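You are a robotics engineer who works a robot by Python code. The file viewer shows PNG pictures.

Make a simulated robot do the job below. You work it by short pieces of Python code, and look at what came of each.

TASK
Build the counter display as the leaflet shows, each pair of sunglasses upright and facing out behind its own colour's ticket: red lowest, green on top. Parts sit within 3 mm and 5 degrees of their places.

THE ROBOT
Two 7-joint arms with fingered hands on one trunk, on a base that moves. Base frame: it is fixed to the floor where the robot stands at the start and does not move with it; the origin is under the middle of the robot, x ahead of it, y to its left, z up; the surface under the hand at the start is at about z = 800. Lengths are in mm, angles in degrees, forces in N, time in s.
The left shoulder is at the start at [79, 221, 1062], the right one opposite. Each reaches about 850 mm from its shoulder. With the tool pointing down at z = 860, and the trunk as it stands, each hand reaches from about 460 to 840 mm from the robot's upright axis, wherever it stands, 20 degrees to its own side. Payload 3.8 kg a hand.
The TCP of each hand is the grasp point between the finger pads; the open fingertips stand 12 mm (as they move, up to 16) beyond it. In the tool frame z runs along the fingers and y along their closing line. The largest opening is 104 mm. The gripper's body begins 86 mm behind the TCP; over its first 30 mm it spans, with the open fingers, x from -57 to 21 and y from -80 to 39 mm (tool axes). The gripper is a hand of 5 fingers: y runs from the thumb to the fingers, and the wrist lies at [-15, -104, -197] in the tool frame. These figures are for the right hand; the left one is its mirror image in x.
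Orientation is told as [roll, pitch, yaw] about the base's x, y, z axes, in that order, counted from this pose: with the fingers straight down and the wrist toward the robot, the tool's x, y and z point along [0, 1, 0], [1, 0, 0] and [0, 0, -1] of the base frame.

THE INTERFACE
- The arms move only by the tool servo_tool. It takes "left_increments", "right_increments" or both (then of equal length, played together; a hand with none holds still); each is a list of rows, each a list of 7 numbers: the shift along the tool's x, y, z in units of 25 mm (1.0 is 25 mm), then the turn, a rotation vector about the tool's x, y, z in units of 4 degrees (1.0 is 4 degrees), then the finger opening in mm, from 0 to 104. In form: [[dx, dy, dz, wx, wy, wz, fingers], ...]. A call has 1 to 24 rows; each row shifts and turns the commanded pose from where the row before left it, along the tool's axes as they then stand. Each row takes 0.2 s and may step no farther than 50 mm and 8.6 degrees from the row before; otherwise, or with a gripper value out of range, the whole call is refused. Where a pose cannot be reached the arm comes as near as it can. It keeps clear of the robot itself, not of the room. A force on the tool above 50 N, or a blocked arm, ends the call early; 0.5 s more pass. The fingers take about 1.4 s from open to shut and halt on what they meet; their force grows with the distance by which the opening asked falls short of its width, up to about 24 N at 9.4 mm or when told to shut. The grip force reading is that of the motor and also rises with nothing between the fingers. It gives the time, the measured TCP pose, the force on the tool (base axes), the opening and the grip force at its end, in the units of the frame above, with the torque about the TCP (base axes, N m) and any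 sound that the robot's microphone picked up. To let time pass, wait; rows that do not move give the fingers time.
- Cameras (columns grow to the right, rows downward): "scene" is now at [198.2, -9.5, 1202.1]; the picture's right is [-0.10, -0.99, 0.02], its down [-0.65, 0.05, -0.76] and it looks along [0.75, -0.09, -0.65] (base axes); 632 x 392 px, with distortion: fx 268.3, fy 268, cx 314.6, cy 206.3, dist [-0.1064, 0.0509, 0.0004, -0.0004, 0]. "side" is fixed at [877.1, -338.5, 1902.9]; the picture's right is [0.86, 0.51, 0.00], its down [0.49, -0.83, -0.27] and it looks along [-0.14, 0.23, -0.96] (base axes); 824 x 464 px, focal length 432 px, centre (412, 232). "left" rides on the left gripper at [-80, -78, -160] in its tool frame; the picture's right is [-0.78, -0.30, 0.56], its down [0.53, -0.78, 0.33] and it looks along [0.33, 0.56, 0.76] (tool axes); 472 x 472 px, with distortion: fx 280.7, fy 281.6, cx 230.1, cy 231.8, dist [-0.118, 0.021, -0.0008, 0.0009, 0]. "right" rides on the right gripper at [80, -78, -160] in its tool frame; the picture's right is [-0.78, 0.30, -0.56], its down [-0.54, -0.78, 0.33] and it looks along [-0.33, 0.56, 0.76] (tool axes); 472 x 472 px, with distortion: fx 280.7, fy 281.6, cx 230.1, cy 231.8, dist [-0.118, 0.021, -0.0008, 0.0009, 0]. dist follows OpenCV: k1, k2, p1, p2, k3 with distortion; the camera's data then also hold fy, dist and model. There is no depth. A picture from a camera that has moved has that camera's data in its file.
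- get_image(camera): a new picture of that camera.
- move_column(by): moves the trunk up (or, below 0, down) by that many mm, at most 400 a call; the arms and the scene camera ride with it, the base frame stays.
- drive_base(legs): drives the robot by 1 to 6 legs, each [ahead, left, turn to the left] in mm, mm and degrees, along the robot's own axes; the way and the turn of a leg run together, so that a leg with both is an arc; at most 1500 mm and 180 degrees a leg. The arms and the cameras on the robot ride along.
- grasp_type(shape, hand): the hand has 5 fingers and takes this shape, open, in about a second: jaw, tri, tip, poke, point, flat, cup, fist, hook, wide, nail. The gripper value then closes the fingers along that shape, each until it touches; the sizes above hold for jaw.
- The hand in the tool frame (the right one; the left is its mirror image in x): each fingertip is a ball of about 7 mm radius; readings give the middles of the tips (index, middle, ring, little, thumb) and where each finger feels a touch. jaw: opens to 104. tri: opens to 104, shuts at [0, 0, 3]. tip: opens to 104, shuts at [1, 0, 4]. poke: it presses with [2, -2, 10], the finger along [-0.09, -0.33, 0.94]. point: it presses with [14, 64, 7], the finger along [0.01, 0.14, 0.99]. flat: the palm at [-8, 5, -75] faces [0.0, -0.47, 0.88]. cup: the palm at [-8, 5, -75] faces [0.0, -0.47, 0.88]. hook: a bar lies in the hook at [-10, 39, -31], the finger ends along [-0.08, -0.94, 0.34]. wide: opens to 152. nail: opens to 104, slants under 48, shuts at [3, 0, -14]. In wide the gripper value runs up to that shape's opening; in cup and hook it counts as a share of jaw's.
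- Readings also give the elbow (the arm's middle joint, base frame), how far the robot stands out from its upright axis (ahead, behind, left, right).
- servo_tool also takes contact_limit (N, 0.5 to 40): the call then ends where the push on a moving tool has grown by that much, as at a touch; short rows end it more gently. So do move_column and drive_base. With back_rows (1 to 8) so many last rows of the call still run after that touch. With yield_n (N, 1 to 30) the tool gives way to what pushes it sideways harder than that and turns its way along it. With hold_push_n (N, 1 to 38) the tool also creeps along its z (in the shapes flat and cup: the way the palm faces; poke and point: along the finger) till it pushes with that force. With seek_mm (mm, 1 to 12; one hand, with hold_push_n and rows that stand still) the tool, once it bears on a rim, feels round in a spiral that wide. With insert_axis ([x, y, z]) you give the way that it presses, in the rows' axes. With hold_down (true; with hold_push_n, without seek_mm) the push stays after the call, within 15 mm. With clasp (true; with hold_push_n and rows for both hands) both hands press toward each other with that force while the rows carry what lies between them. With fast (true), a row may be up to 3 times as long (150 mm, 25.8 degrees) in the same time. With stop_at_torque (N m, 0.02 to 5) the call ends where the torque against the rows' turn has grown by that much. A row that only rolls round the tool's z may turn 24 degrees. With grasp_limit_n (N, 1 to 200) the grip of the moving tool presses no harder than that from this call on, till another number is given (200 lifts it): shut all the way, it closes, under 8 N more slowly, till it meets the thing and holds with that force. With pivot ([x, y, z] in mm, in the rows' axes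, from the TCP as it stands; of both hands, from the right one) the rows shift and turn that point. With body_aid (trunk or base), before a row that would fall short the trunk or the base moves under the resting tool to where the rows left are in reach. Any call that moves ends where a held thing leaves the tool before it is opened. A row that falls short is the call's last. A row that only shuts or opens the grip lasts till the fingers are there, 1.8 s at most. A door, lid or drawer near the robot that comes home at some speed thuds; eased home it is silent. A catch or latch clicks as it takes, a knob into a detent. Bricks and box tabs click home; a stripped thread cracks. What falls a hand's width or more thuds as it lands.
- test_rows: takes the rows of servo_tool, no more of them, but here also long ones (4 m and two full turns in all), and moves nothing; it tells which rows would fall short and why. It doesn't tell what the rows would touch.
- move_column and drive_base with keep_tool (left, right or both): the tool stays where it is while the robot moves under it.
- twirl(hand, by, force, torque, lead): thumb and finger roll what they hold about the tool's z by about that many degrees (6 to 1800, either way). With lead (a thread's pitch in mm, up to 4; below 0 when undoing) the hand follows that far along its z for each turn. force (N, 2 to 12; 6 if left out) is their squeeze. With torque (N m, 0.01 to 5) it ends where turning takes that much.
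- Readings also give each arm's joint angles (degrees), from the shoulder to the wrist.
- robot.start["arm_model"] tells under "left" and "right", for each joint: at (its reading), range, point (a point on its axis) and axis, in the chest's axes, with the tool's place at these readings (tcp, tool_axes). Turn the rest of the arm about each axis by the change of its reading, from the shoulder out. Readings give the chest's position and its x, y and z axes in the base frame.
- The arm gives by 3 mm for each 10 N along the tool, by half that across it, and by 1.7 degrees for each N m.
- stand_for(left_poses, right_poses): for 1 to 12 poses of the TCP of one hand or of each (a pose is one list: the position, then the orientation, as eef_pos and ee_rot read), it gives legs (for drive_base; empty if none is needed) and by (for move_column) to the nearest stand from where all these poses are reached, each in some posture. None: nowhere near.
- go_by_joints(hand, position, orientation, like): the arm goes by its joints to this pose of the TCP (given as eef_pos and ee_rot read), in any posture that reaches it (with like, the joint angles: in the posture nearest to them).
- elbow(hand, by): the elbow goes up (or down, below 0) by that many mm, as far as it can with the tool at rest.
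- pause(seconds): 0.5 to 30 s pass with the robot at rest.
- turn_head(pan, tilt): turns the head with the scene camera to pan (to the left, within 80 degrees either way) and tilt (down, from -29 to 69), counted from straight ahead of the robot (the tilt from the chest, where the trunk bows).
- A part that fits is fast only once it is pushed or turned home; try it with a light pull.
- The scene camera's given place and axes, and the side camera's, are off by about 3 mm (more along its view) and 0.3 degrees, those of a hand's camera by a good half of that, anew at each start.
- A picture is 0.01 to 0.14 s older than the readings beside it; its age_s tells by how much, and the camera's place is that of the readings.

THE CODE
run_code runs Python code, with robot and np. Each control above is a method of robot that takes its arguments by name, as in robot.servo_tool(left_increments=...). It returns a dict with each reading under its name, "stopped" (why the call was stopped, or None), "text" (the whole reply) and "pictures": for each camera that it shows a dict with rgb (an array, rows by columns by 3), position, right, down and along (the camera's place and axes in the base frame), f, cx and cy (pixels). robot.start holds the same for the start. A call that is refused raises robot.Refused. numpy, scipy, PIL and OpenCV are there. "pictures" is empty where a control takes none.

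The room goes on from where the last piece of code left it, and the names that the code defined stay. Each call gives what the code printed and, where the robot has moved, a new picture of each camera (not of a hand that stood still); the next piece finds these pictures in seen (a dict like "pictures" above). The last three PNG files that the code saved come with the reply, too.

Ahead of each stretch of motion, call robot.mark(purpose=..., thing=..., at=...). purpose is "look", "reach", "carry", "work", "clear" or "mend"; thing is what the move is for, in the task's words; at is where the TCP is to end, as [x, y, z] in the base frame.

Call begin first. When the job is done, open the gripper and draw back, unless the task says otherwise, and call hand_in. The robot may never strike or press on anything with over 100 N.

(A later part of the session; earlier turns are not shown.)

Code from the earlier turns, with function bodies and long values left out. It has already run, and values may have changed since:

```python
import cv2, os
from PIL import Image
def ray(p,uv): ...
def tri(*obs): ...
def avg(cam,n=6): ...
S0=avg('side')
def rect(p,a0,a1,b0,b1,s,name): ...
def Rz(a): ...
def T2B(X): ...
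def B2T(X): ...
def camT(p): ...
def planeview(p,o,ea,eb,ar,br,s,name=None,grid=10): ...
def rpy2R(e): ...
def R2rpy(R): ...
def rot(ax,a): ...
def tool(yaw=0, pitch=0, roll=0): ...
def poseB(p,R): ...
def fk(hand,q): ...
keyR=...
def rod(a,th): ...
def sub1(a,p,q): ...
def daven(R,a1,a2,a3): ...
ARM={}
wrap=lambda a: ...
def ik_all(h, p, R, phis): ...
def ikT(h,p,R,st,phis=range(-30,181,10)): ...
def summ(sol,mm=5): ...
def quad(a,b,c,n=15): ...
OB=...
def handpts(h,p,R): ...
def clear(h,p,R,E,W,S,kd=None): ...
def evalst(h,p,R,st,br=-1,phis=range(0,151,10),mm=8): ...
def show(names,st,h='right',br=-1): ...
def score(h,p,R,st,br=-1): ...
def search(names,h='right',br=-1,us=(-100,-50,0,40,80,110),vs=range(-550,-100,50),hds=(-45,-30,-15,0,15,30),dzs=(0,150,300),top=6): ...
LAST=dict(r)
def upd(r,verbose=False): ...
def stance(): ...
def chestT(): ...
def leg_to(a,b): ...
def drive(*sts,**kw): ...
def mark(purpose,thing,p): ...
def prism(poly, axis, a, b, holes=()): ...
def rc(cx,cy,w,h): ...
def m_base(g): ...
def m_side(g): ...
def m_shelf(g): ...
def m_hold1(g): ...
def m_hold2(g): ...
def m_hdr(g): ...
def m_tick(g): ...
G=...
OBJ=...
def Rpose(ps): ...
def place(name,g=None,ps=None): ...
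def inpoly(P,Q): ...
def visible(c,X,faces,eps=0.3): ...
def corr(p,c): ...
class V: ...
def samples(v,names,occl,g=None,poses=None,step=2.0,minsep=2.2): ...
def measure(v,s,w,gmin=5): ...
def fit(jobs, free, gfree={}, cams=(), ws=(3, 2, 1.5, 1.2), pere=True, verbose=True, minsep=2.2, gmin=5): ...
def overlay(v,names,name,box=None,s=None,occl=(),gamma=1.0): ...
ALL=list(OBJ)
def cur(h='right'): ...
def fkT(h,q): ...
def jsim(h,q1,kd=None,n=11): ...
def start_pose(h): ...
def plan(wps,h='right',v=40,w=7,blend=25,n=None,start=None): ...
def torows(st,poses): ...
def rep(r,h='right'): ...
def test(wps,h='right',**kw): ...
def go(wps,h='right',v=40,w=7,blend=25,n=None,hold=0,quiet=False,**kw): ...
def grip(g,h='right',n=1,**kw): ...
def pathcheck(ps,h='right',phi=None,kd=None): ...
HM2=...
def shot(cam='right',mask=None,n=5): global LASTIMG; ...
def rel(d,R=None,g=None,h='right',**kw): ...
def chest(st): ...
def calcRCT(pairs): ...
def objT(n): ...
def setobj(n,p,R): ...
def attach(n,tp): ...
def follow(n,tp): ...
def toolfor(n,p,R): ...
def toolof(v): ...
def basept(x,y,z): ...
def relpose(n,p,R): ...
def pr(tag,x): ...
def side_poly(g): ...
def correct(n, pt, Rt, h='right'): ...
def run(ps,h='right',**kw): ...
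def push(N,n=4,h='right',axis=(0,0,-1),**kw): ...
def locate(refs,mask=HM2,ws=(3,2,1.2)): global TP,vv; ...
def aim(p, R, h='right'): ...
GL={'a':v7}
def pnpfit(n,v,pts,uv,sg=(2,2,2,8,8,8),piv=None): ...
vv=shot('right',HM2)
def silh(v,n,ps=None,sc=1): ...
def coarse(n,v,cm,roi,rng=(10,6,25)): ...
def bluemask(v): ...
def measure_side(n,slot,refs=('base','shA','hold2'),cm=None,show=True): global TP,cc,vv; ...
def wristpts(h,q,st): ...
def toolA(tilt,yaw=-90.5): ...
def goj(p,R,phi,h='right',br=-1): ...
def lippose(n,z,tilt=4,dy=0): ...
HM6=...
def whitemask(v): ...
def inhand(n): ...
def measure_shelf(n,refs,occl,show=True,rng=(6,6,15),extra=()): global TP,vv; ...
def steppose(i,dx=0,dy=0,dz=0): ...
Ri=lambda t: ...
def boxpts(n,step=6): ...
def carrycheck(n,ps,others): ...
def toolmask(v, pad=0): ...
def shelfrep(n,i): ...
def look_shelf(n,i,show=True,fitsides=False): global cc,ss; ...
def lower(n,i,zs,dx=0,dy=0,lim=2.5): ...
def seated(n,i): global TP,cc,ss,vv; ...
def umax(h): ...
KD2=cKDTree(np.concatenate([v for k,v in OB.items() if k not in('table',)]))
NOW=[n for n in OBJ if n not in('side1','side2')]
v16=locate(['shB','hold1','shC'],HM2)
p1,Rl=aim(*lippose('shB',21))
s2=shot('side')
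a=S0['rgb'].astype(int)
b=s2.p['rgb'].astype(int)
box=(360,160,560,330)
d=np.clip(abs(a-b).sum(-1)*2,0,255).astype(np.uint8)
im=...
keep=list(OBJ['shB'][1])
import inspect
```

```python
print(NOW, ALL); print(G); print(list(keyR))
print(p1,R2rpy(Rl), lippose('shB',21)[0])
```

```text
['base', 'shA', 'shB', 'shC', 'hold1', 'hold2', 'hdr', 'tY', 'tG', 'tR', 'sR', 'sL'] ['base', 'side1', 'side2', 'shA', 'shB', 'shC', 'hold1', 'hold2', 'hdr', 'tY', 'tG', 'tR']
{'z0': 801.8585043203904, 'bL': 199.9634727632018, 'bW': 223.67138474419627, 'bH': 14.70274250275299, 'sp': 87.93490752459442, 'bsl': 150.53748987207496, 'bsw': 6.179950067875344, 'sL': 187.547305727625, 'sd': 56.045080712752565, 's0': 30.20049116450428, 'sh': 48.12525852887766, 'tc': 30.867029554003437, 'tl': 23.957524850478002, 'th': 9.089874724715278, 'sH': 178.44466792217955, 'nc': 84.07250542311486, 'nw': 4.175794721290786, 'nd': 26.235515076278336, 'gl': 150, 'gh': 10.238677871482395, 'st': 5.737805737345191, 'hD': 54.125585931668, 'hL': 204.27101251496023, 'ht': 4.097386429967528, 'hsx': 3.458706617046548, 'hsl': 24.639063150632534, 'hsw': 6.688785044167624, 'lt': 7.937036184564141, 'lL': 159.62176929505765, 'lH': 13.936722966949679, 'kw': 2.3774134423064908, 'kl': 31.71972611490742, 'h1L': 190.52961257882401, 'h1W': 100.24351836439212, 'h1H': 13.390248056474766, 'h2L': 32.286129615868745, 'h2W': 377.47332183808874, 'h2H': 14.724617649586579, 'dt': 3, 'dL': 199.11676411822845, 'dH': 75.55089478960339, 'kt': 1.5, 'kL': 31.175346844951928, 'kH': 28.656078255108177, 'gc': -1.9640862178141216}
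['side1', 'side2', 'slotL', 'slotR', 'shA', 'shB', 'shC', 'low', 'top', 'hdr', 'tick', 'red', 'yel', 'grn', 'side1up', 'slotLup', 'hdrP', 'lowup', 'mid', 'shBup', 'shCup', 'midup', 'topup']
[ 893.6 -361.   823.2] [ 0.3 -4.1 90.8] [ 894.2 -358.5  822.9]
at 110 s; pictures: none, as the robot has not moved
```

```python
mark('reach','middle shelf',lippose('shB',13.5)[0])
wp=[(p1+[0,8,25],Rl,22),(p1+[0,0,3],Rl,22)]
r=go(wp,v=20,blend=20)
locate(['shB'],HM2); print('want',lippose('shB',24)[0],R2rpy(lippose('shB',24)[1]))
overlay(vv,['shB'],'a.png',box=(0,60,472,472),s=2.5)
```

```text
t 111.7 stop None | p [ 894.5 -359.9  828. ] rpy [ 0.  -4.1 90.8] F [-0.7  0.2  0.4] T [0.01, 0.03, 0.03] gap 23.8 gf 0.1 q [2, 68, -8, 35, 129, -64, -95] E [ 613. -529. 1147.]
   > right joints allow a turn about the tool's z of: [40.0, 0.0]
   > stops so far: 1
tool [ 894.4 -359.9  828.3] [ 0.1 -4.1 90.8] e [-0.43, -0.06, -0.01, -0.01, 0.04, -0.01]
want [ 894.2 -358.5  825.9] [ 0.  -4.  90.9]
at 112 s; pictures: scene, right, side, a.png
```

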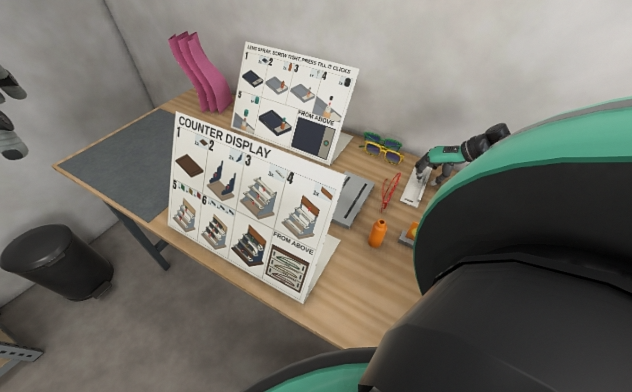

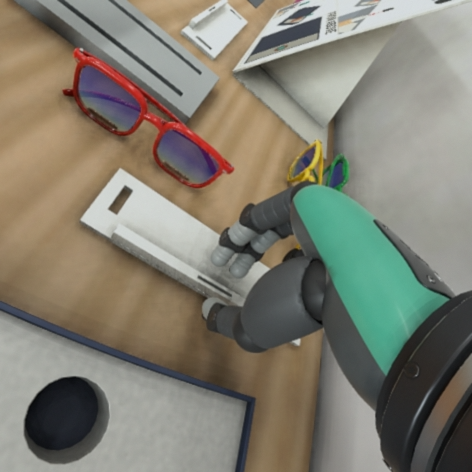

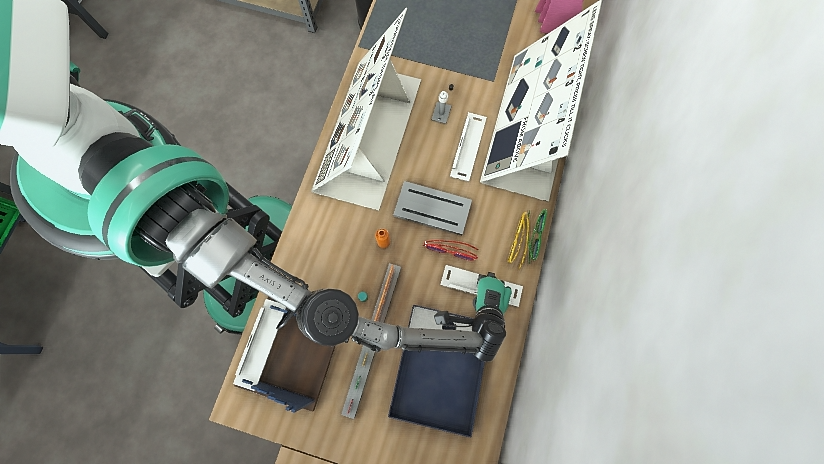

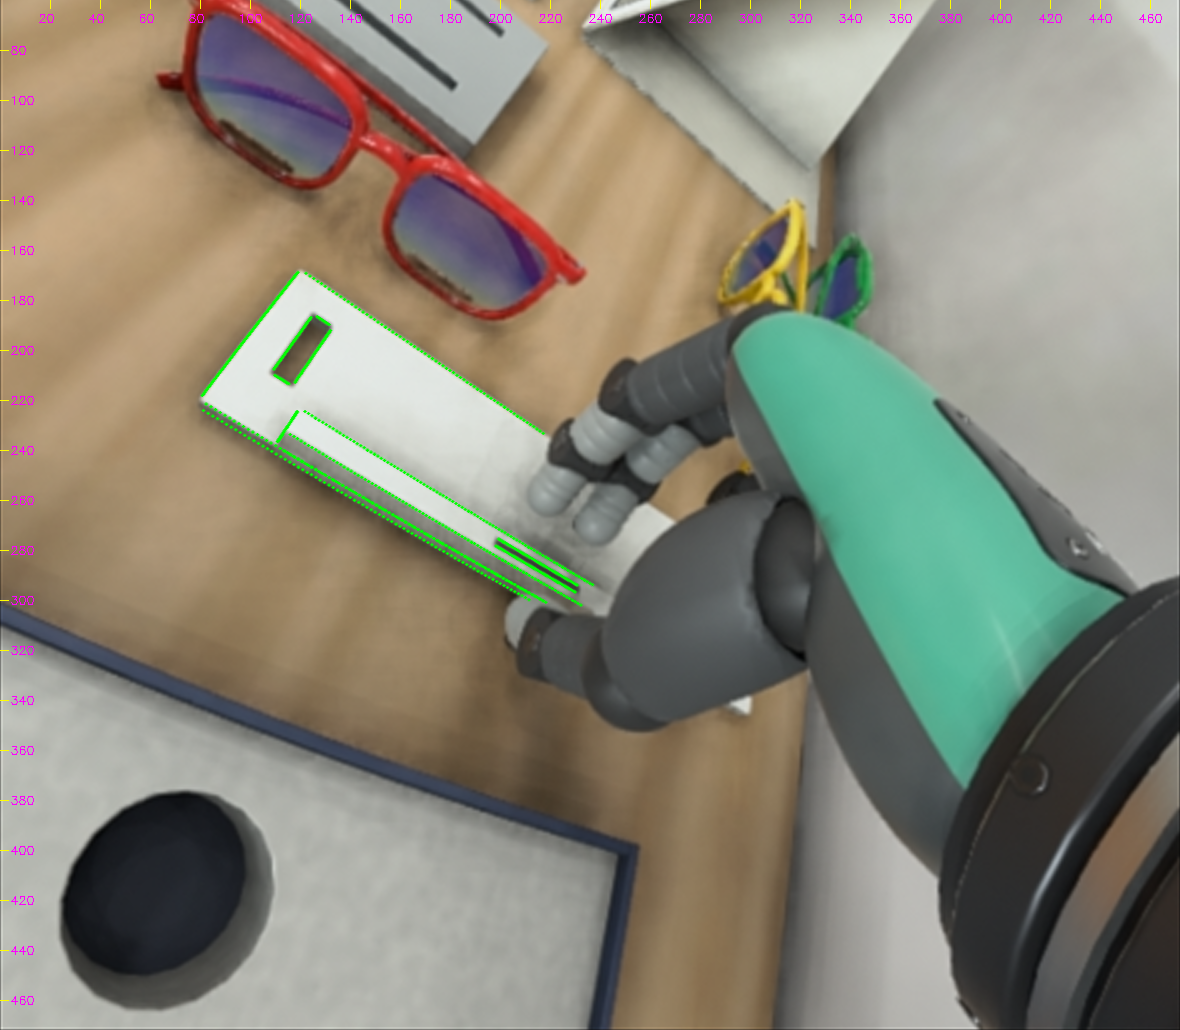

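```python
GL['d']=vv
print([j['range'] for j in robot.start['arm_model']['right']['joints']] if 'joints' in robot.start['arm_model']['right'] else robot.start['arm_model']['right'].keys())
p2,Rl2=aim(*lippose('shB',12))
pm,_=aim(*lippose('shB',19))
wp=[(pm,Rl2,20),(p2,Rl2,16)]
test(wp,v=3,blend=0)
```

```text
dict_keys(['at', 'range', 'point', 'axis', 'slides', 'tcp', 'tool_axes'])
7 rows: every row is in reach
at 112 s; pictures: scene, side
```

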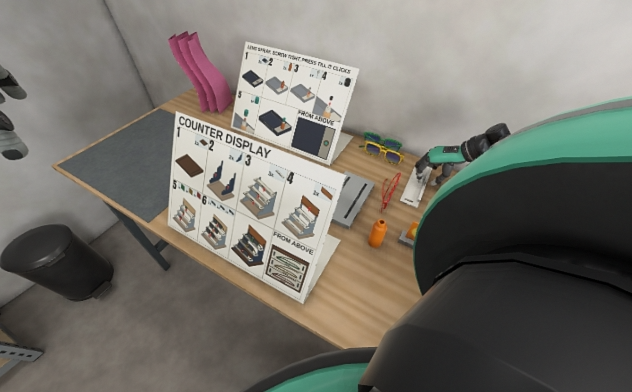

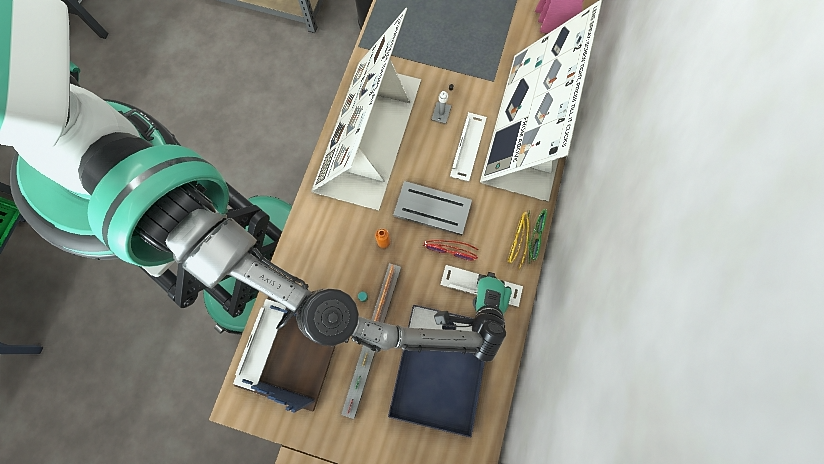

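```python
print(robot.start['arm_model']['right']['range'])
r=go(wp,v=3,blend=0,contact_limit=2)
locate(['shB'],HM2); print('want',lippose('shB',13.5)[0])
overlay(vv,['shB'],'a.png',box=(60,150,330,370))
```

```text
[[-66.0, 170.0], [-23.0, 147.0], [-147.0, 147.0], [2.0, 144.0], [-164.0, 164.0], [-115.0, 115.0], [-172.0, 172.0]]
t 113.7 stop stopped in row 7 (right hand): the force on the tool changed by as much as was asked; the commanded pose now lies on the row's line, as far along as the tool got | p [ 894.5 -356.8  814.7] rpy [ 0.  -4.1 90.8] F [-0.1 -0.7  0.2] T [0.0, -0.02, -0.02] gap 16.1 gf 0.1 q [9, 66, -10, 29, 125, -66, -97] E [ 611. -512. 1134.]
   > right_touch: [-, [-12.7, 12.1, 11.9], -, -, -]
   > right joints allow a turn about the tool's z of: [40.0, 0.0]
   > stops so far: 1
tool [ 895.5 -356.6  815. ] [-0.  -4.1 90.9] e [-0.68, 0.66, -0.71, 0.05, 0.08, 0.06]
want [ 894.2 -358.5  815.4]
at 114 s; pictures: scene, right, side, a.png
```

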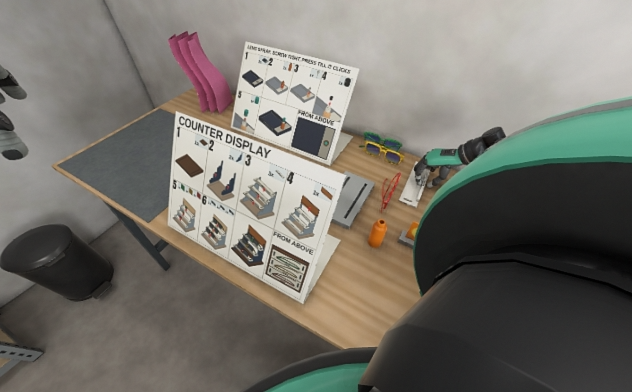

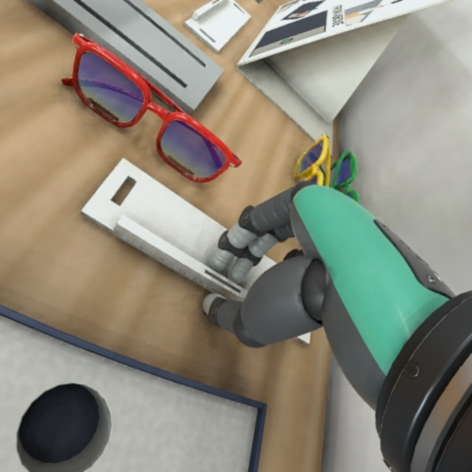

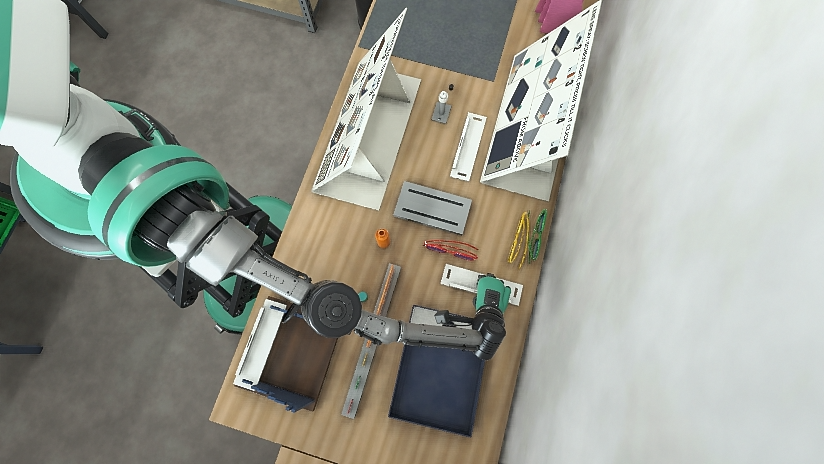

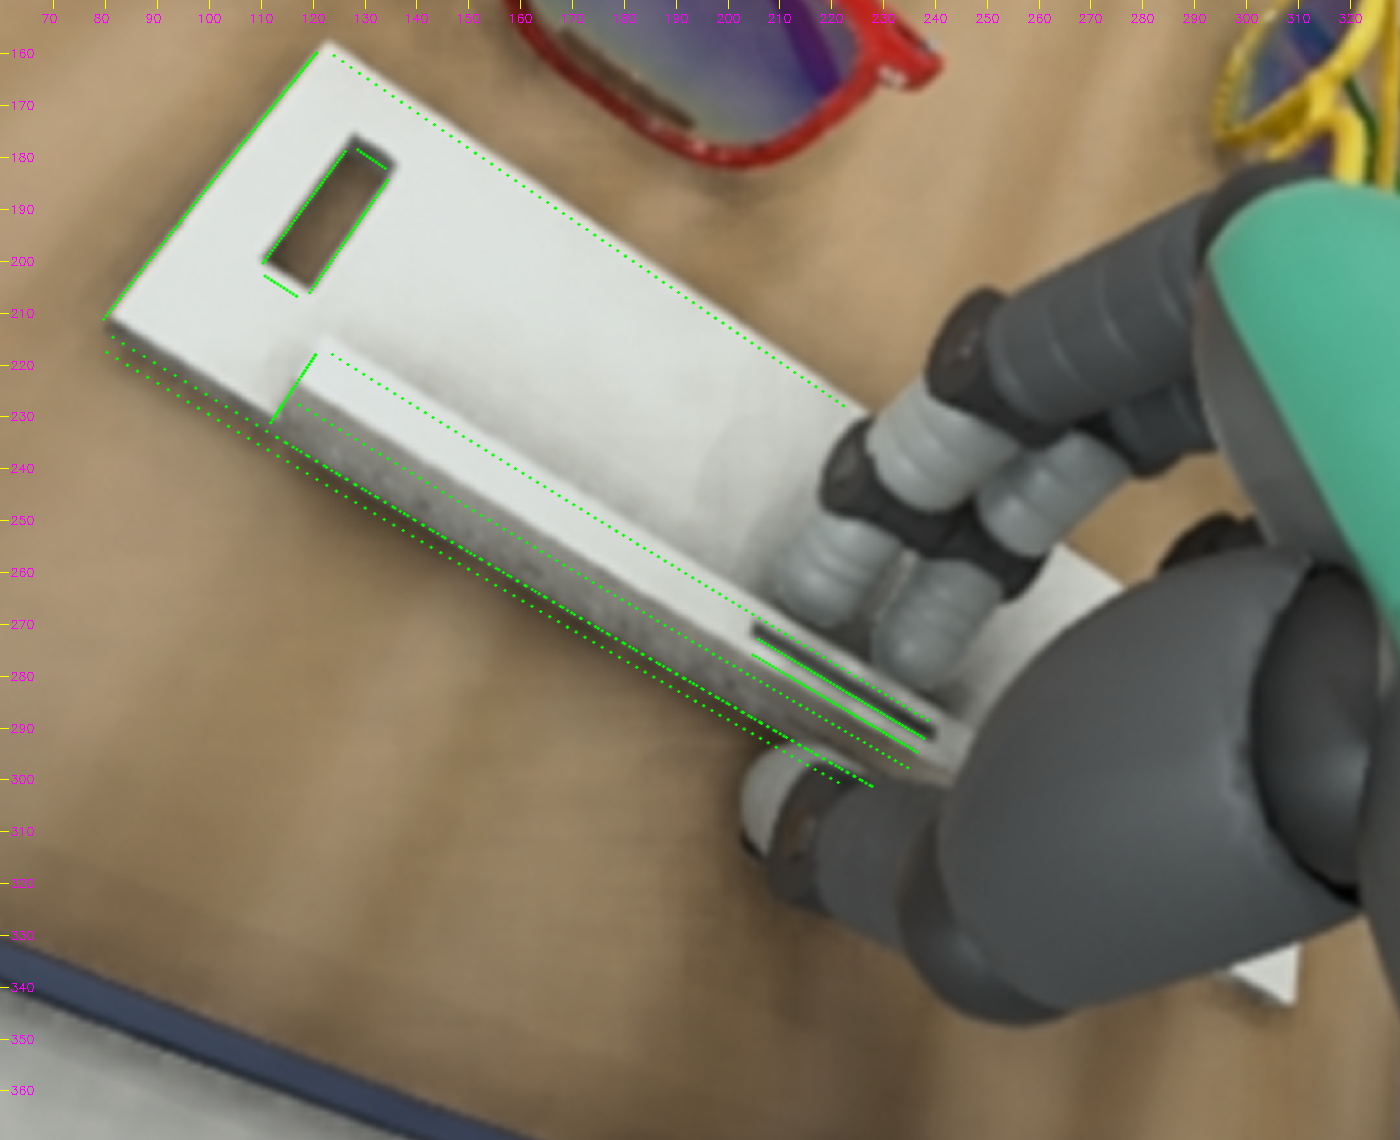

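```python
GL['e']=vv
r=grip(4)
vv=shot('right',HM6); TP=toolof(vv); fit([(vv,['shB'],['shB'])],{'shB':[3,3,0,0,0,3]},ws=(5,3,2,1.2),pere=False); attach('shB',TP); print(inhand('shB'))
mark('carry','middle shelf',toolfor('shB',*steppose(1))[0])
test([(start_pose('right')[0]+[0,0,30],start_pose('right')[1],4)],v=12)
```

```text
t 114.8 stop None | p [ 895.5 -357.8  815.1] rpy [ 0.1 -4.1 90.8] F [ 0.5 -0.   0.1] T [0.0, 0.0, -0.01] gap 7.6 gf 10.2 q [8, 66, -10, 30, 126, -66, -97] E [ 612. -513. 1138.]
   > right_mean force: [0.03, -0.04, 1.38]
   > right_touch: [[7.2, 7.3, 5.1], [-8.6, 5.2, 3.1], -, -, [-0.1, -2.9, 3.3]]
   > right joints allow a turn about the tool's z of: [40.0, 0.0]
   > stops so far: 1
   tips [[8.4, 9.8, 3.9], [-7.4, 10.2, 3.0], [-24.7, -7.2, -60.2], [-36.0, -8.6, -64.6], [0.2, -8.9, 2.3]]
right:335/0.19 
  shB [893.16, -334.59, 0, 0, 0, 90.76] sd [0.07, 0.1, 0.1]
([1.0, 21.7, 14.6], [4.15, -0.06, 0.11])
4 rows: every row is in reach
at 115 s; pictures: scene, right, side
```

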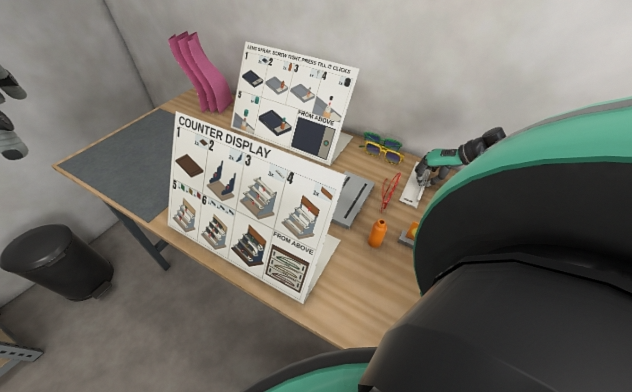

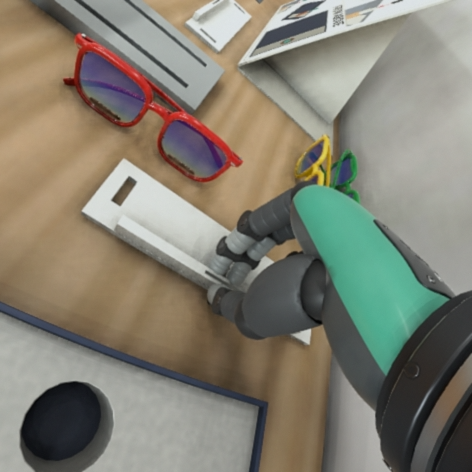

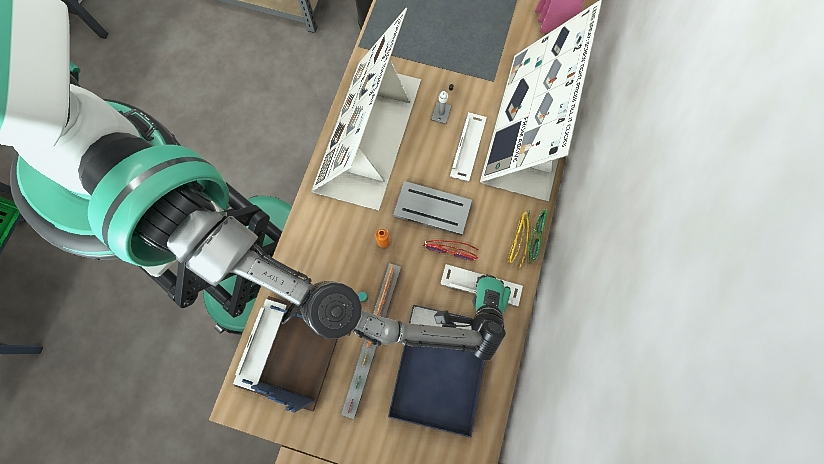

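```python
r=rel((0,0,30),v=12)
measure_shelf('shB',['hold1'] and [],['shB'])
print(list(OB))
```

```text
t 116.1 stop None | p [ 894.4 -356.7  845. ] rpy [ 0.  -4.1 90.8] F [ 0.3  0.  -0.3] T [-0.0, 0.02, 0.02] gap 6.9 gf 9.2 q [-6, 71, -3, 40, 131, -63, -92] E [ 611. -540. 1156.]
   > right_touch: [[7.5, 5.4, 2.6], [-7.4, 5.4, 2.7], -, -, [-0.3, -2.4, 2.2]]
   > right joints allow a turn about the tool's z of: [40.0, 0.0]
   > stops so far: 1
coarse [-3.4, 1.2, -2.5] 1952
right:353/0.10 
  shB [893.92, -335.86, 28.75, 1.99, 2.85, 88.74] sd [0.09, 0.32, 0.47, 0.36, 0.21, 0.23]
in hand ([0.7, 20.7, 15.7], [6.91, 1.94, 2.14]) e [0.0, 0.0, 0.0, 0.0, 0.0, 0.0]
['leaf1', 'leaf2', 'wall', 'bottle', 'table', 'pump', 'disp']
at 116 s; pictures: scene, right, side, a.png
```

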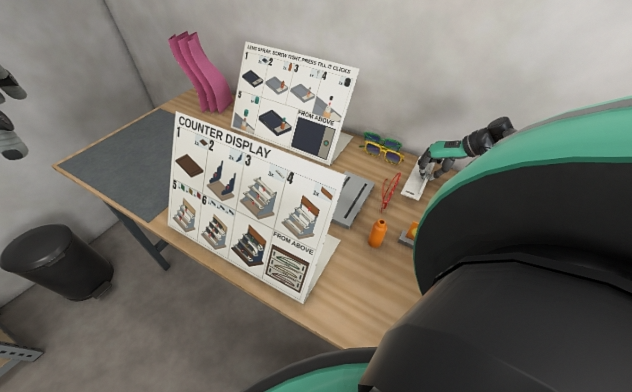

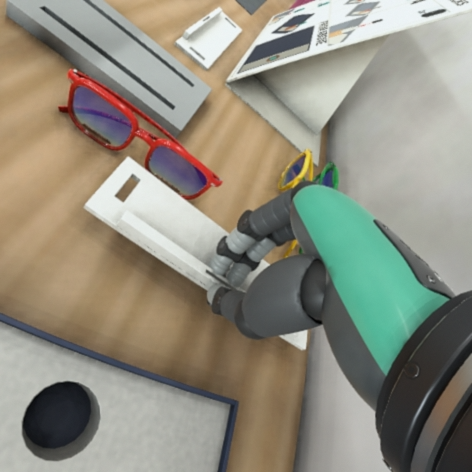

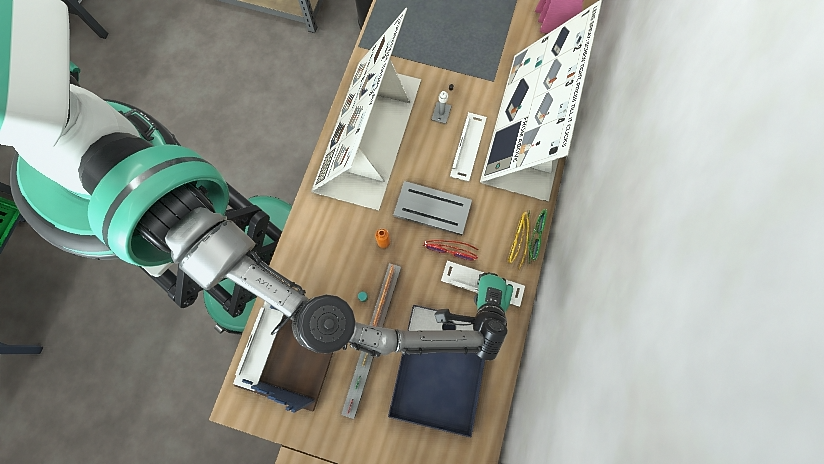

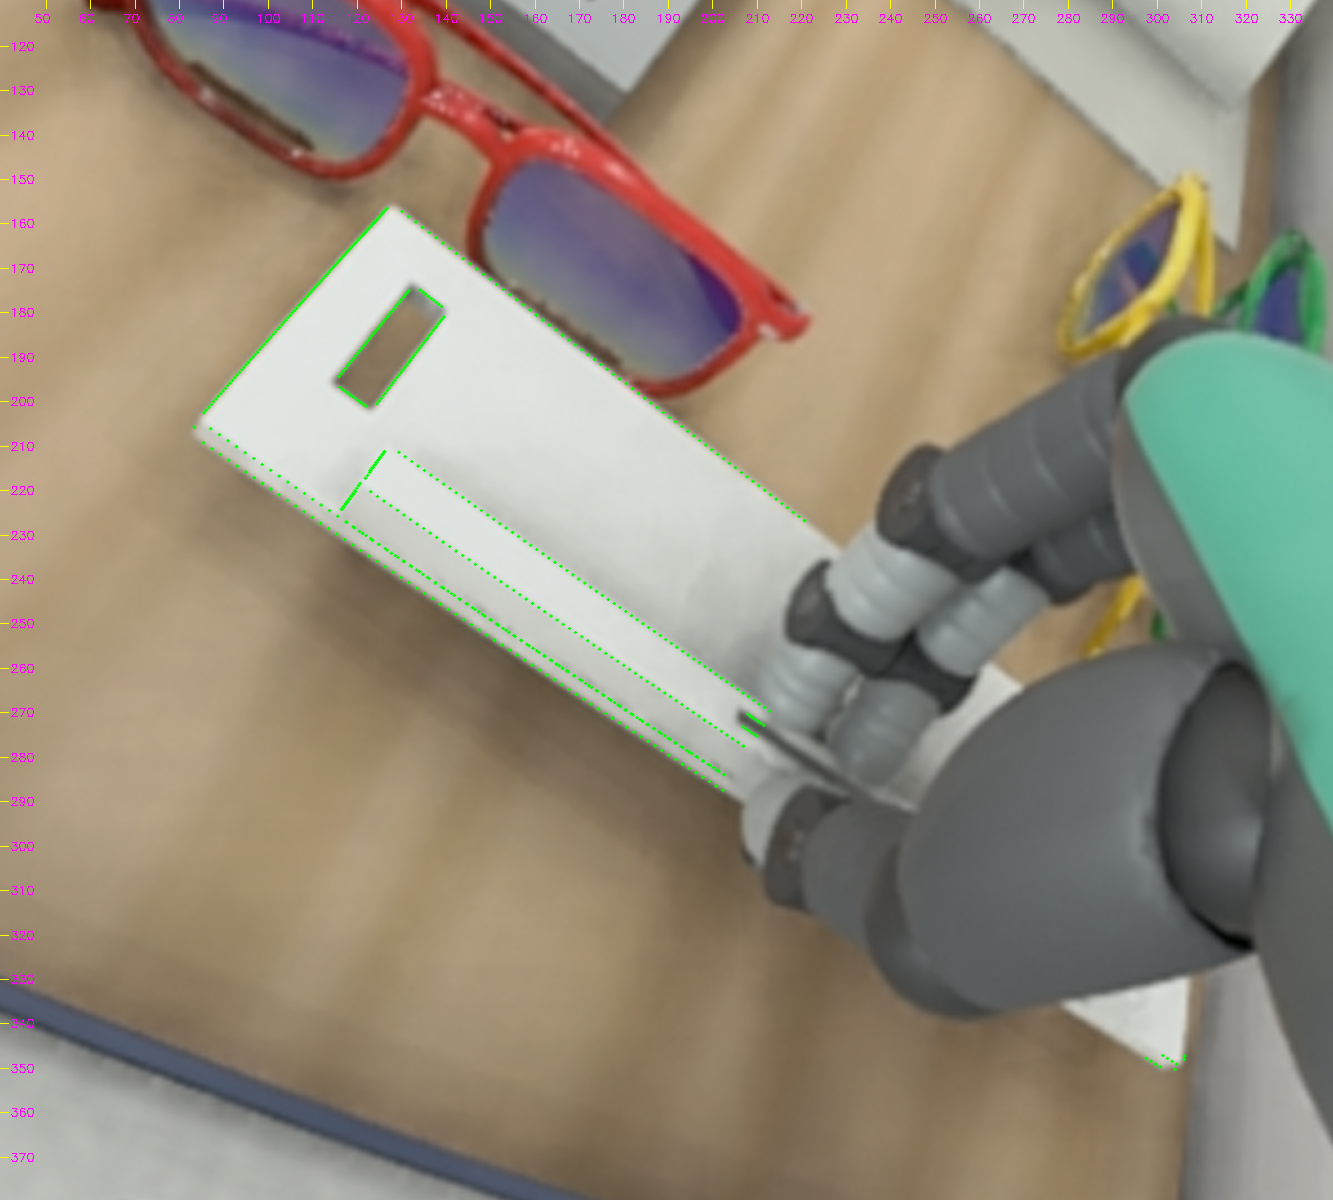

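```python
GL['f']=vv
keyR['mid']=toolfor('shB',*steppose(1)); keyR['midup']=(keyR['mid'][0]+[-20,0,150],keyR['mid'][1])
print(keyR['mid'][0],R2rpy(keyR['mid'][1]), chestT()[0], chest((140.7,-390.1,68,180))[0])
for st in [(100,-330,40,180),(60,-330,30,180),(60,-300,20,180),(40,-330,10,180),(40,-300,0,180),(20,-300,-10,180),(40,-300,-25,180),(0,-400,0,180),(-30,-450,0,180)]:
    print(st); show(['mid','midup'],st)
for x in ikT('right',*cur(),chestT(),range(0,181,20)):
    if x[1][5]<0 and x[1][1]<110 and abs(x[1][2])<135: print(x[0],np.round(x[1]))
```

```text
[ 455.4 -630.5  908. ] [-2.1 -6.9  2.6] [ 131.5 -404.9 1257.8] [ 135.  -408.4 1439.3]
(100, -330, 40, 180)
  mid    phi 70..70 best 70 m10 c161 [-55, -13, 38, 115, 42, -20, -20]
  midup  --
(60, -330, 30, 180)
  mid    phi 30..80 best 50 m21 c161 [-45, 1, 32, 112, 26, -27, -5]
  midup  --
(60, -300, 20, 180)
  mid    phi 10..140 best 140 m36 c161 [10, 86, -78, 108, -35, -42, 134]
  midup  --
(40, -330, 10, 180)
  mid    phi 0..120 best 40 m39 c161 [-26, 22, 8, 105, 14, -34, 10]
  midup  phi 0..150 best 0 m11 c311 [-18, -11, 32, 133, 19, -69, -27]
(40, -300, 0, 180)
  mid    phi 0..110 best 40 m47 c161 [-15, 27, -1, 97, 21, -35, 4]
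  midup  phi 0..150 best 10 m19 c311 [-14, 4, 21, 125, 22, -69, -19]
(20, -300, -10, 180)
  mid    phi 0..100 best 50 m57 c161 [7, 35, -28, 87, 21, -33, 16]
  midup  phi 0..100 best 10 m29 c311 [-2, 9, 7, 115, 19, -69, -16]
(40, -300, -25, 180)
  mid    phi 0..100 best 80 m61 c161 [45, 38, -81, 78, 20, -25, 45]
  midup  phi 0..100 best 20 m37 c311 [10, 16, -15, 107, 23, -65, -9]
(0, -400, 0, 180)
  mid    phi 0..100 best 40 m49 c161 [-1, 30, -24, 95, 1, -41, 33]
  midup  phi 0..90 best 0 m21 c311 [-8, -1, 4, 123, 3, -68, -7]
(-30, -450, 0, 180)
  mid    phi 0..100 best 50 m55 c161 [15, 33, -44, 89, -2, -44, 52]
  midup  phi 0..90 best 10 m27 c311 [-1, 9, -10, 117, -1, -69, 10]
0 [ 22.  44.  60.  40.  43. -89. -94.]
20 [ 13.  48.  48.  40.  62. -84. -90.]
40 [  6.  54.  35.  40.  81. -78. -88.]
60 [ -1.  60.  22.  40. 100. -72. -88.]
80 [ -5.  67.   6.  40. 120. -66. -90.]
100 [ -3.  74. -13.  40. 141. -61. -95.]
120 [  14.   81.  -49.   40.  163.  -58. -101.]
at 116 s; pictures: none, as the robot has not moved
```

```python
for st in [(60,-330,30,0),(60,-300,20,0),(40,-330,10,0),(40,-300,0,0),(20,-300,-10,0),(0,-250,0,0),(20,-250,-15,0),(-30,-350,0,0),(-60,-350,10,0),(0,-300,10,0)]:
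    print(st); show(['mid','midup'],st)
```

```text
(60, -330, 30, 0)
  mid    --
  midup  --
(60, -300, 20, 0)
  mid    --
  midup  --
(40, -330, 10, 0)
  mid    phi 0..150 best 0 m10 c161 [-12, -8, 31, 134, 17, -76, -23]
  midup  --
(40, -300, 0, 0)
  mid    phi 0..150 best 0 m18 c161 [-5, -2, 24, 126, 18, -77, -24]
  midup  --
(20, -300, -10, 0)
  mid    phi 0..140 best 10 m29 c161 [4, 10, 5, 115, 19, -73, -13]
  midup  phi 0..140 best 20 m17 c311 [18, 23, 4, 127, 29, -96, 1]
(0, -250, 0, 0)
  mid    phi 0..150 best 10 m30 c161 [1, 11, 24, 114, 25, -74, -21]
  midup  phi 0..140 best 20 m18 c311 [9, 27, 25, 126, 36, -96, -5]
(20, -250, -15, 0)
  mid    phi 0..140 best 20 m38 c161 [10, 19, 1, 106, 28, -70, -13]
  midup  phi 0..140 best 30 m26 c311 [23, 32, -1, 118, 39, -89, 1]
(-30, -350, 0, 0)
  mid    phi 0..140 best 10 m29 c161 [3, 10, 7, 115, 13, -73, -6]
  midup  phi 0..140 best 20 m16 c311 [17, 23, 6, 128, 23, -97, 7]
(-60, -350, 10, 0)
  mid    phi 0..150 best 10 m27 c161 [0, 10, 19, 117, 14, -73, -6]
  midup  phi 0..140 best 20 m15 c311 [10, 25, 18, 129, 24, -97, 6]
(0, -300, 10, 0)
  mid    phi 0..150 best 0 m19 c161 [-4, -3, 35, 125, 19, -77, -25]
  midup  --
at 116 s; pictures: none, as the robot has not moved
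```

```python
keyR['midup']=(keyR['mid'][0]+[-30,0,130],keyR['mid'][1])
for st in [(60,-100,10,0),(60,-150,0,0),(40,-150,10,0),(80,-100,0,0),(60,-100,20,0),(40,-150,-10,0),(20,-150,0,0),(40,-200,-10,0)]:
    d=keyR['mid'][0][:2]-st[:2]; print(st,'rel bearing',round(np.degrees(np.arctan2(d[1],d[0]))-st[2]),'r',round(np.hypot(*d))); show(['mid','midup'],st)
```

```text
(60, -100, 10, 0) rel bearing -63 r 662
  mid    phi 0..150 best 30 m39 c161 [-18, 23, 56, 105, 55, -71, -35]
  midup  phi 10..120 best 40 m27 c291 [-30, 34, 69, 117, 68, -81, -21]
(60, -150, 0, 0) rel bearing -51 r 622
  mid    phi 0..140 best 10 m34 c161 [-1, 12, 42, 110, 38, -79, -37]
  midup  phi 0..130 best 30 m21 c291 [-10, 33, 47, 123, 55, -87, -15]
(40, -150, 10, 0) rel bearing -59 r 635
  mid    phi 0..140 best 10 m32 c161 [-4, 10, 55, 112, 39, -81, -39]
  midup  phi 0..130 best 20 m20 c291 [-9, 25, 61, 124, 51, -95, -22]
(80, -100, 0, 0) rel bearing -55 r 650
  mid    phi 0..150 best 30 m40 c161 [-12, 27, 42, 104, 53, -70, -33]
  midup  phi 0..150 best 40 m28 c291 [-21, 40, 54, 116, 66, -80, -19]
(60, -100, 20, 0) rel bearing -73 r 662
  mid    phi 0..150 best 30 m37 c161 [-24, 15, 71, 107, 58, -74, -40]
  midup  phi 10..60 best 40 m26 c291 [-37, 24, 84, 118, 71, -82, -26]
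(40, -150, -10, 0) rel bearing -39 r 635
  mid    phi 0..140 best 20 m43 c161 [7, 23, 20, 101, 39, -72, -27]
  midup  phi 0..150 best 40 m30 c291 [4, 46, 21, 114, 56, -79, -8]
(20, -150, 0, 0) rel bearing -48 r 648
  mid    phi 0..140 best 20 m40 c161 [-1, 22, 33, 104, 40, -72, -28]
  midup  phi 0..150 best 30 m27 c291 [-3, 37, 39, 117, 52, -86, -14]
(40, -200, -10, 0) rel bearing -36 r 598
  mid    phi 0..150 best 20 m36 c161 [4, 20, 16, 108, 35, -71, -21]
  midup  phi 0..140 best 20 m23 c291 [11, 26, 21, 121, 40, -92, -13]
at 116 s; pictures: none, as the robot has not moved
```

```python
def prepose(p,R,st):
    a=stance(); dR=Rz(a[2]-st[2]); q=np.array(p,float)-[st[0],st[1],0]; return dR@q+[a[0],a[1],0],dR@R
ST=(60,-150,0,0)
pp,Rp=prepose(keyR['mid'][0]+[-25,0,135],keyR['mid'][1],ST); print(pp,R2rpy(Rp))
p0,R0=start_pose('right')
wp=[(p0+[-10,5,70],R0,4),(pp,Rp,4)]
ps=test(wp,v=35,blend=40)
for p,R,g in ps[::2]+[ps[-1]]:
    print(p.round(),[(x[0],np.round(x[1]).astype(int).tolist()) for x in ikT('right',p,R,chestT(),[40,65,90]) if x[1][5]<0 and x[1][1]<110 and abs(x[1][2])<135])
carrycheck('shB',ps,['hdr','sL','hold1'])
rows=torows(start_pose('right'),ps); print(robot.test_rows(right_increments=rows)['text'])
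```

```text
[ 725.  -226.7 1043. ] [-2.1 -6.9 70.6]
11 rows: every row is in reach
[ 893. -357.  860.] [(40, [3, 54, 37, 44, 81, -80, -85]), (65, [-6, 62, 22, 44, 104, -71, -85]), (90, [-12, 72, 5, 44, 129, -63, -89])]
[ 878. -347.  916.] [(40, [-6, 52, 46, 62, 80, -83, -72]), (65, [-23, 62, 39, 62, 102, -71, -72]), (90, [-44, 73, 38, 62, 126, -60, -78])]
[ 836. -314.  954.] [(40, [-14, 46, 51, 84, 77, -81, -54]), (65, [-36, 57, 50, 84, 96, -65, -53])]
[ 791. -279.  990.] [(40, [-18, 42, 51, 102, 72, -79, -37]), (65, [-42, 54, 55, 102, 87, -61, -33])]
[ 746. -243. 1026.] [(40, [-18, 41, 49, 116, 64, -80, -19]), (65, [-45, 54, 57, 116, 77, -61, -12])]
[ 725. -227. 1043.] [(40, [-17, 41, 47, 122, 60, -81, -11]), (65, [-44, 55, 58, 122, 72, -62, -2])]
[ 725. -227. 1043.] [(40, [-17, 41, 47, 122, 60, -81, -11]), (65, [-44, 55, 58, 122, 72, -62, -2])]
held clearance [89, 101, 110, 103, 105, 114, 113, 123, 113, 96, 88]
every row is in reach
right fingertips at the last pose, as now bent (base frame): [[750.0, -36.0, 1041.0], [767.0, -38.0, 1041.0], [778.0, -62.0, 1109.0], [790.0, -64.0, 1114.0], [756.0, -56.0, 1040.0]]
at 116 s; pictures: scene, side
```

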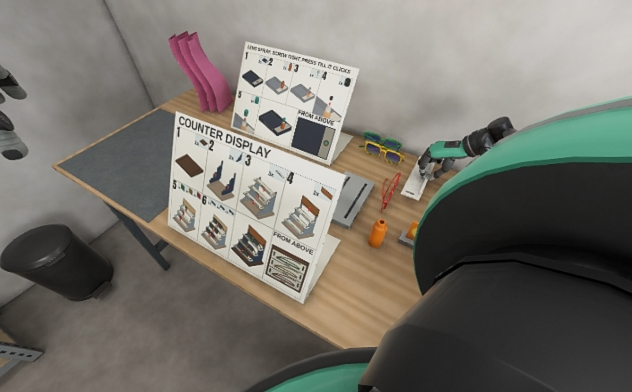

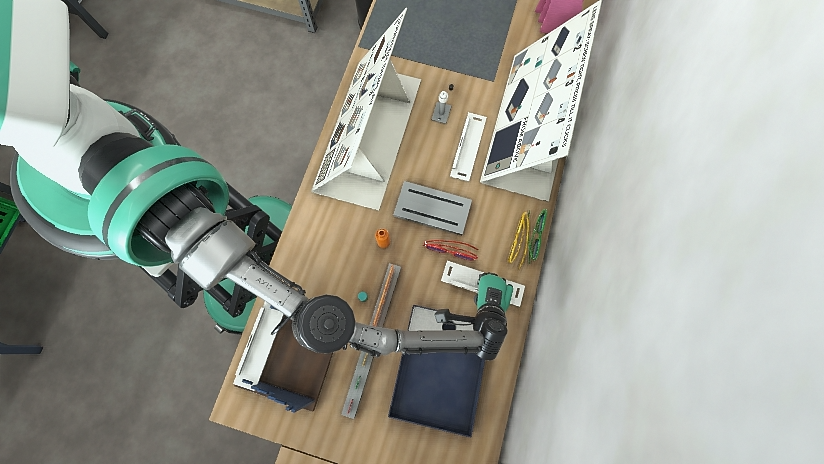

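```python
c,Rc=chestT(); S=c+Rc@ARM['right']['S']
for p,R,g in ps[::2]+[ps[-1]]:
    print(p.round(),[(x[0],x[3].round().tolist(),int(clear('right',p,R,x[3],x[4],S,KD2))) for x in ikT('right',p,R,chestT(),[0,20,40,65]) if x[1][5]<0 and x[1][1]<110 and abs(x[1][2])<135])
print(OB['disp'].min(0),OB['disp'].max(0), cur('left')[0])
```

```text
[ 893. -357.  860.] [(0, [582.0, -465.0, 1076.0], 38), (20, [583.0, -496.0, 1082.0], 26), (40, [588.0, -522.0, 1098.0], 34), (65, [598.0, -544.0, 1127.0], 63)]
[ 878. -347.  916.] [(0, [567.0, -463.0, 1058.0], 27), (20, [569.0, -508.0, 1067.0], 8), (40, [574.0, -548.0, 1091.0], 26), (65, [586.0, -581.0, 1137.0], 76)]
[ 836. -314.  954.] [(0, [531.0, -454.0, 1024.0], 24), (20, [536.0, -516.0, 1037.0], -15), (40, [545.0, -570.0, 1071.0], 12), (65, [562.0, -616.0, 1135.0], 87)]
[ 791. -279.  990.] [(0, [501.0, -443.0, 1004.0], 40), (20, [512.0, -517.0, 1020.0], -10), (40, [527.0, -581.0, 1060.0], 12), (65, [548.0, -634.0, 1137.0], 93)]
[ 746. -243. 1026.] [(0, [480.0, -431.0, 993.0], 51), (20, [501.0, -512.0, 1011.0], -1), (40, [522.0, -581.0, 1056.0], 11), (65, [546.0, -639.0, 1142.0], 95)]
[ 725. -227. 1043.] [(0, [473.0, -424.0, 991.0], 58), (20, [499.0, -507.0, 1009.0], 0), (40, [525.0, -577.0, 1056.0], 8), (65, [550.0, -636.0, 1145.0], 99)]
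[ 725. -227. 1043.] [(0, [473.0, -424.0, 991.0], 58), (20, [499.0, -507.0, 1009.0], 0), (40, [525.0, -577.0, 1056.0], 8), (65, [550.0, -636.0, 1145.0], 99)]
[ 393.9 -720.7  806.4] [ 582.4 -538.   995.1] [ 263.2   24.4 1245.9]
at 116 s; pictures: none, as the robot has not moved
```

```python
r=run(ps[:5]); E=B2T(r['right_elbow']); print(E)
if E[2]>1105 and not r['stopped']:
    wp=[(pp,Rp,4)]; test(wp,v=35); r=go(wp,v=35)
```

```text
t 117.7 stop None | p [ 834.3 -313.2  956.1] rpy [-1.  -5.1 84.4] F [ 0.  -0.2 -0.8] T [0.02, -0.01, 0.0] gap 6.8 gf 7.7 q [-48, 61, 53, 86, 105, -58, -54] E [ 568. -628. 1167.]
   > right_touch: [[9.2, 5.5, 3.3], [-9.2, 4.8, 2.5], -, -, [-0.1, -3.2, 2.7]]
   > right joints allow a turn about the tool's z of: [230.0, -80.0]
   > stops so far: 1
[ 567.7 -628.3 1166.8]
7 rows: every row is in reach
t 119.7 stop None | p [ 725.1 -226.2 1040.9] rpy [-2.  -6.6 70.9] F [-0.  -0.1 -0.5] T [0.02, -0.0, 0.01] gap 6.3 gf 5.0 q [-47, 56, 59, 122, 73, -61, -2] E [ 551. -639. 1151.]
   > right_touch: [[8.2, 5.2, 3.2], [-9.1, 4.8, 2.7], -, -, [-0.2, -3.3, 4.0]]
   > right joints allow a turn about the tool's z of: [150.0, -180.0]
   > stops so far: 1
at 120 s; pictures: scene, right, side
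```

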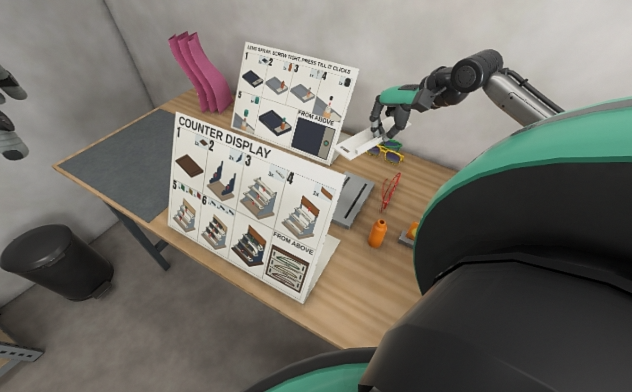

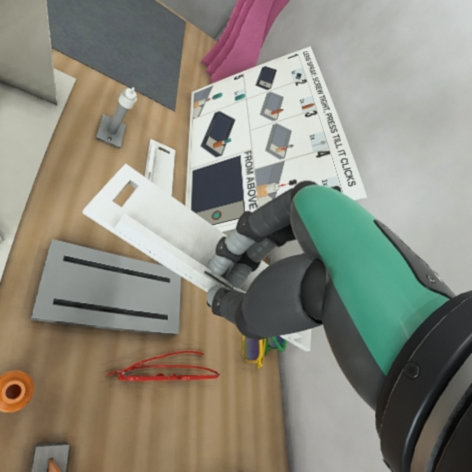

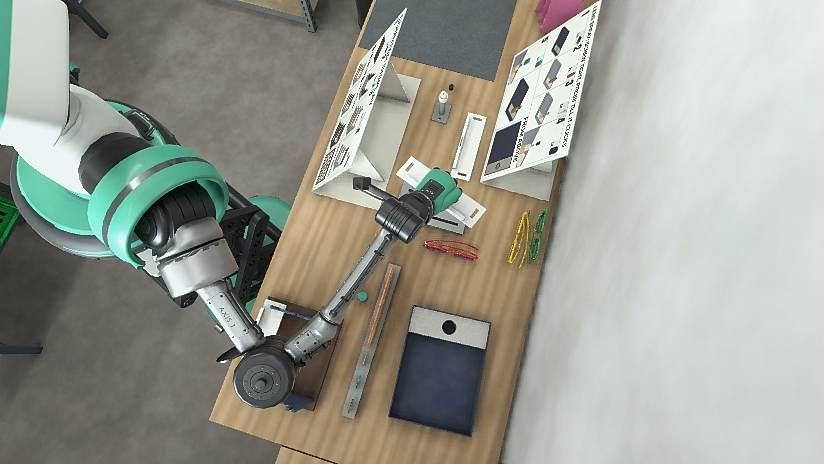

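```python
measure_shelf('shB',[],['shB']); GL['g']=vv
print(LAST['right_opening'] if 'right_opening' in LAST else [k for k in LAST])
```

```text
coarse [-2.2, -0.7, 0.7] 9018
right:263/0.08 
  shB [732.99, -205.06, 226.43, -3.15, 2.42, 67.92] sd [0.15, 0.35, 0.53, 0.37, 0.26, 0.24]
in hand ([-0.2, 19.8, 17.3], [9.22, -1.35, 2.59]) e [0.0, 0.0, 0.0, 0.0, 0.0, 0.0]
['stopped', 'text', 'time_s', 'left_eef_pos', 'left_ee_rot', 'left_ft_force', 'left_wrist_torque', 'left_finger_gap', 'left_grasp_force', 'left_shape', 'left_fingertips', 'left_joint angles', 'left_elbow', 'right_eef_pos', 'right_ee_rot', 'right_ft_force', 'right_wrist_torque', 'right_finger_gap', 'right_grasp_force', 'right_shape', 'right_fingertips', 'right_joint angles', 'right_elbow', 'trunk travel left (down, up)', 'robot x, y, heading', 'stands out', 'chest position', 'chest axes', 'head pan, tilt', 'pictures', "right joints allow a turn about the tool's z of", 'left_mean force', 'right_mean force', 'right_touch', 'stopped in row 9 (right hand)', 'stopped in row 7 (right hand)', 'stopped in row 5 (right hand)', 'stops so far', 'stopped in leg 1', 'right hand out of reach, approached as far as the arm can']
at 120 s; pictures: a.png
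```

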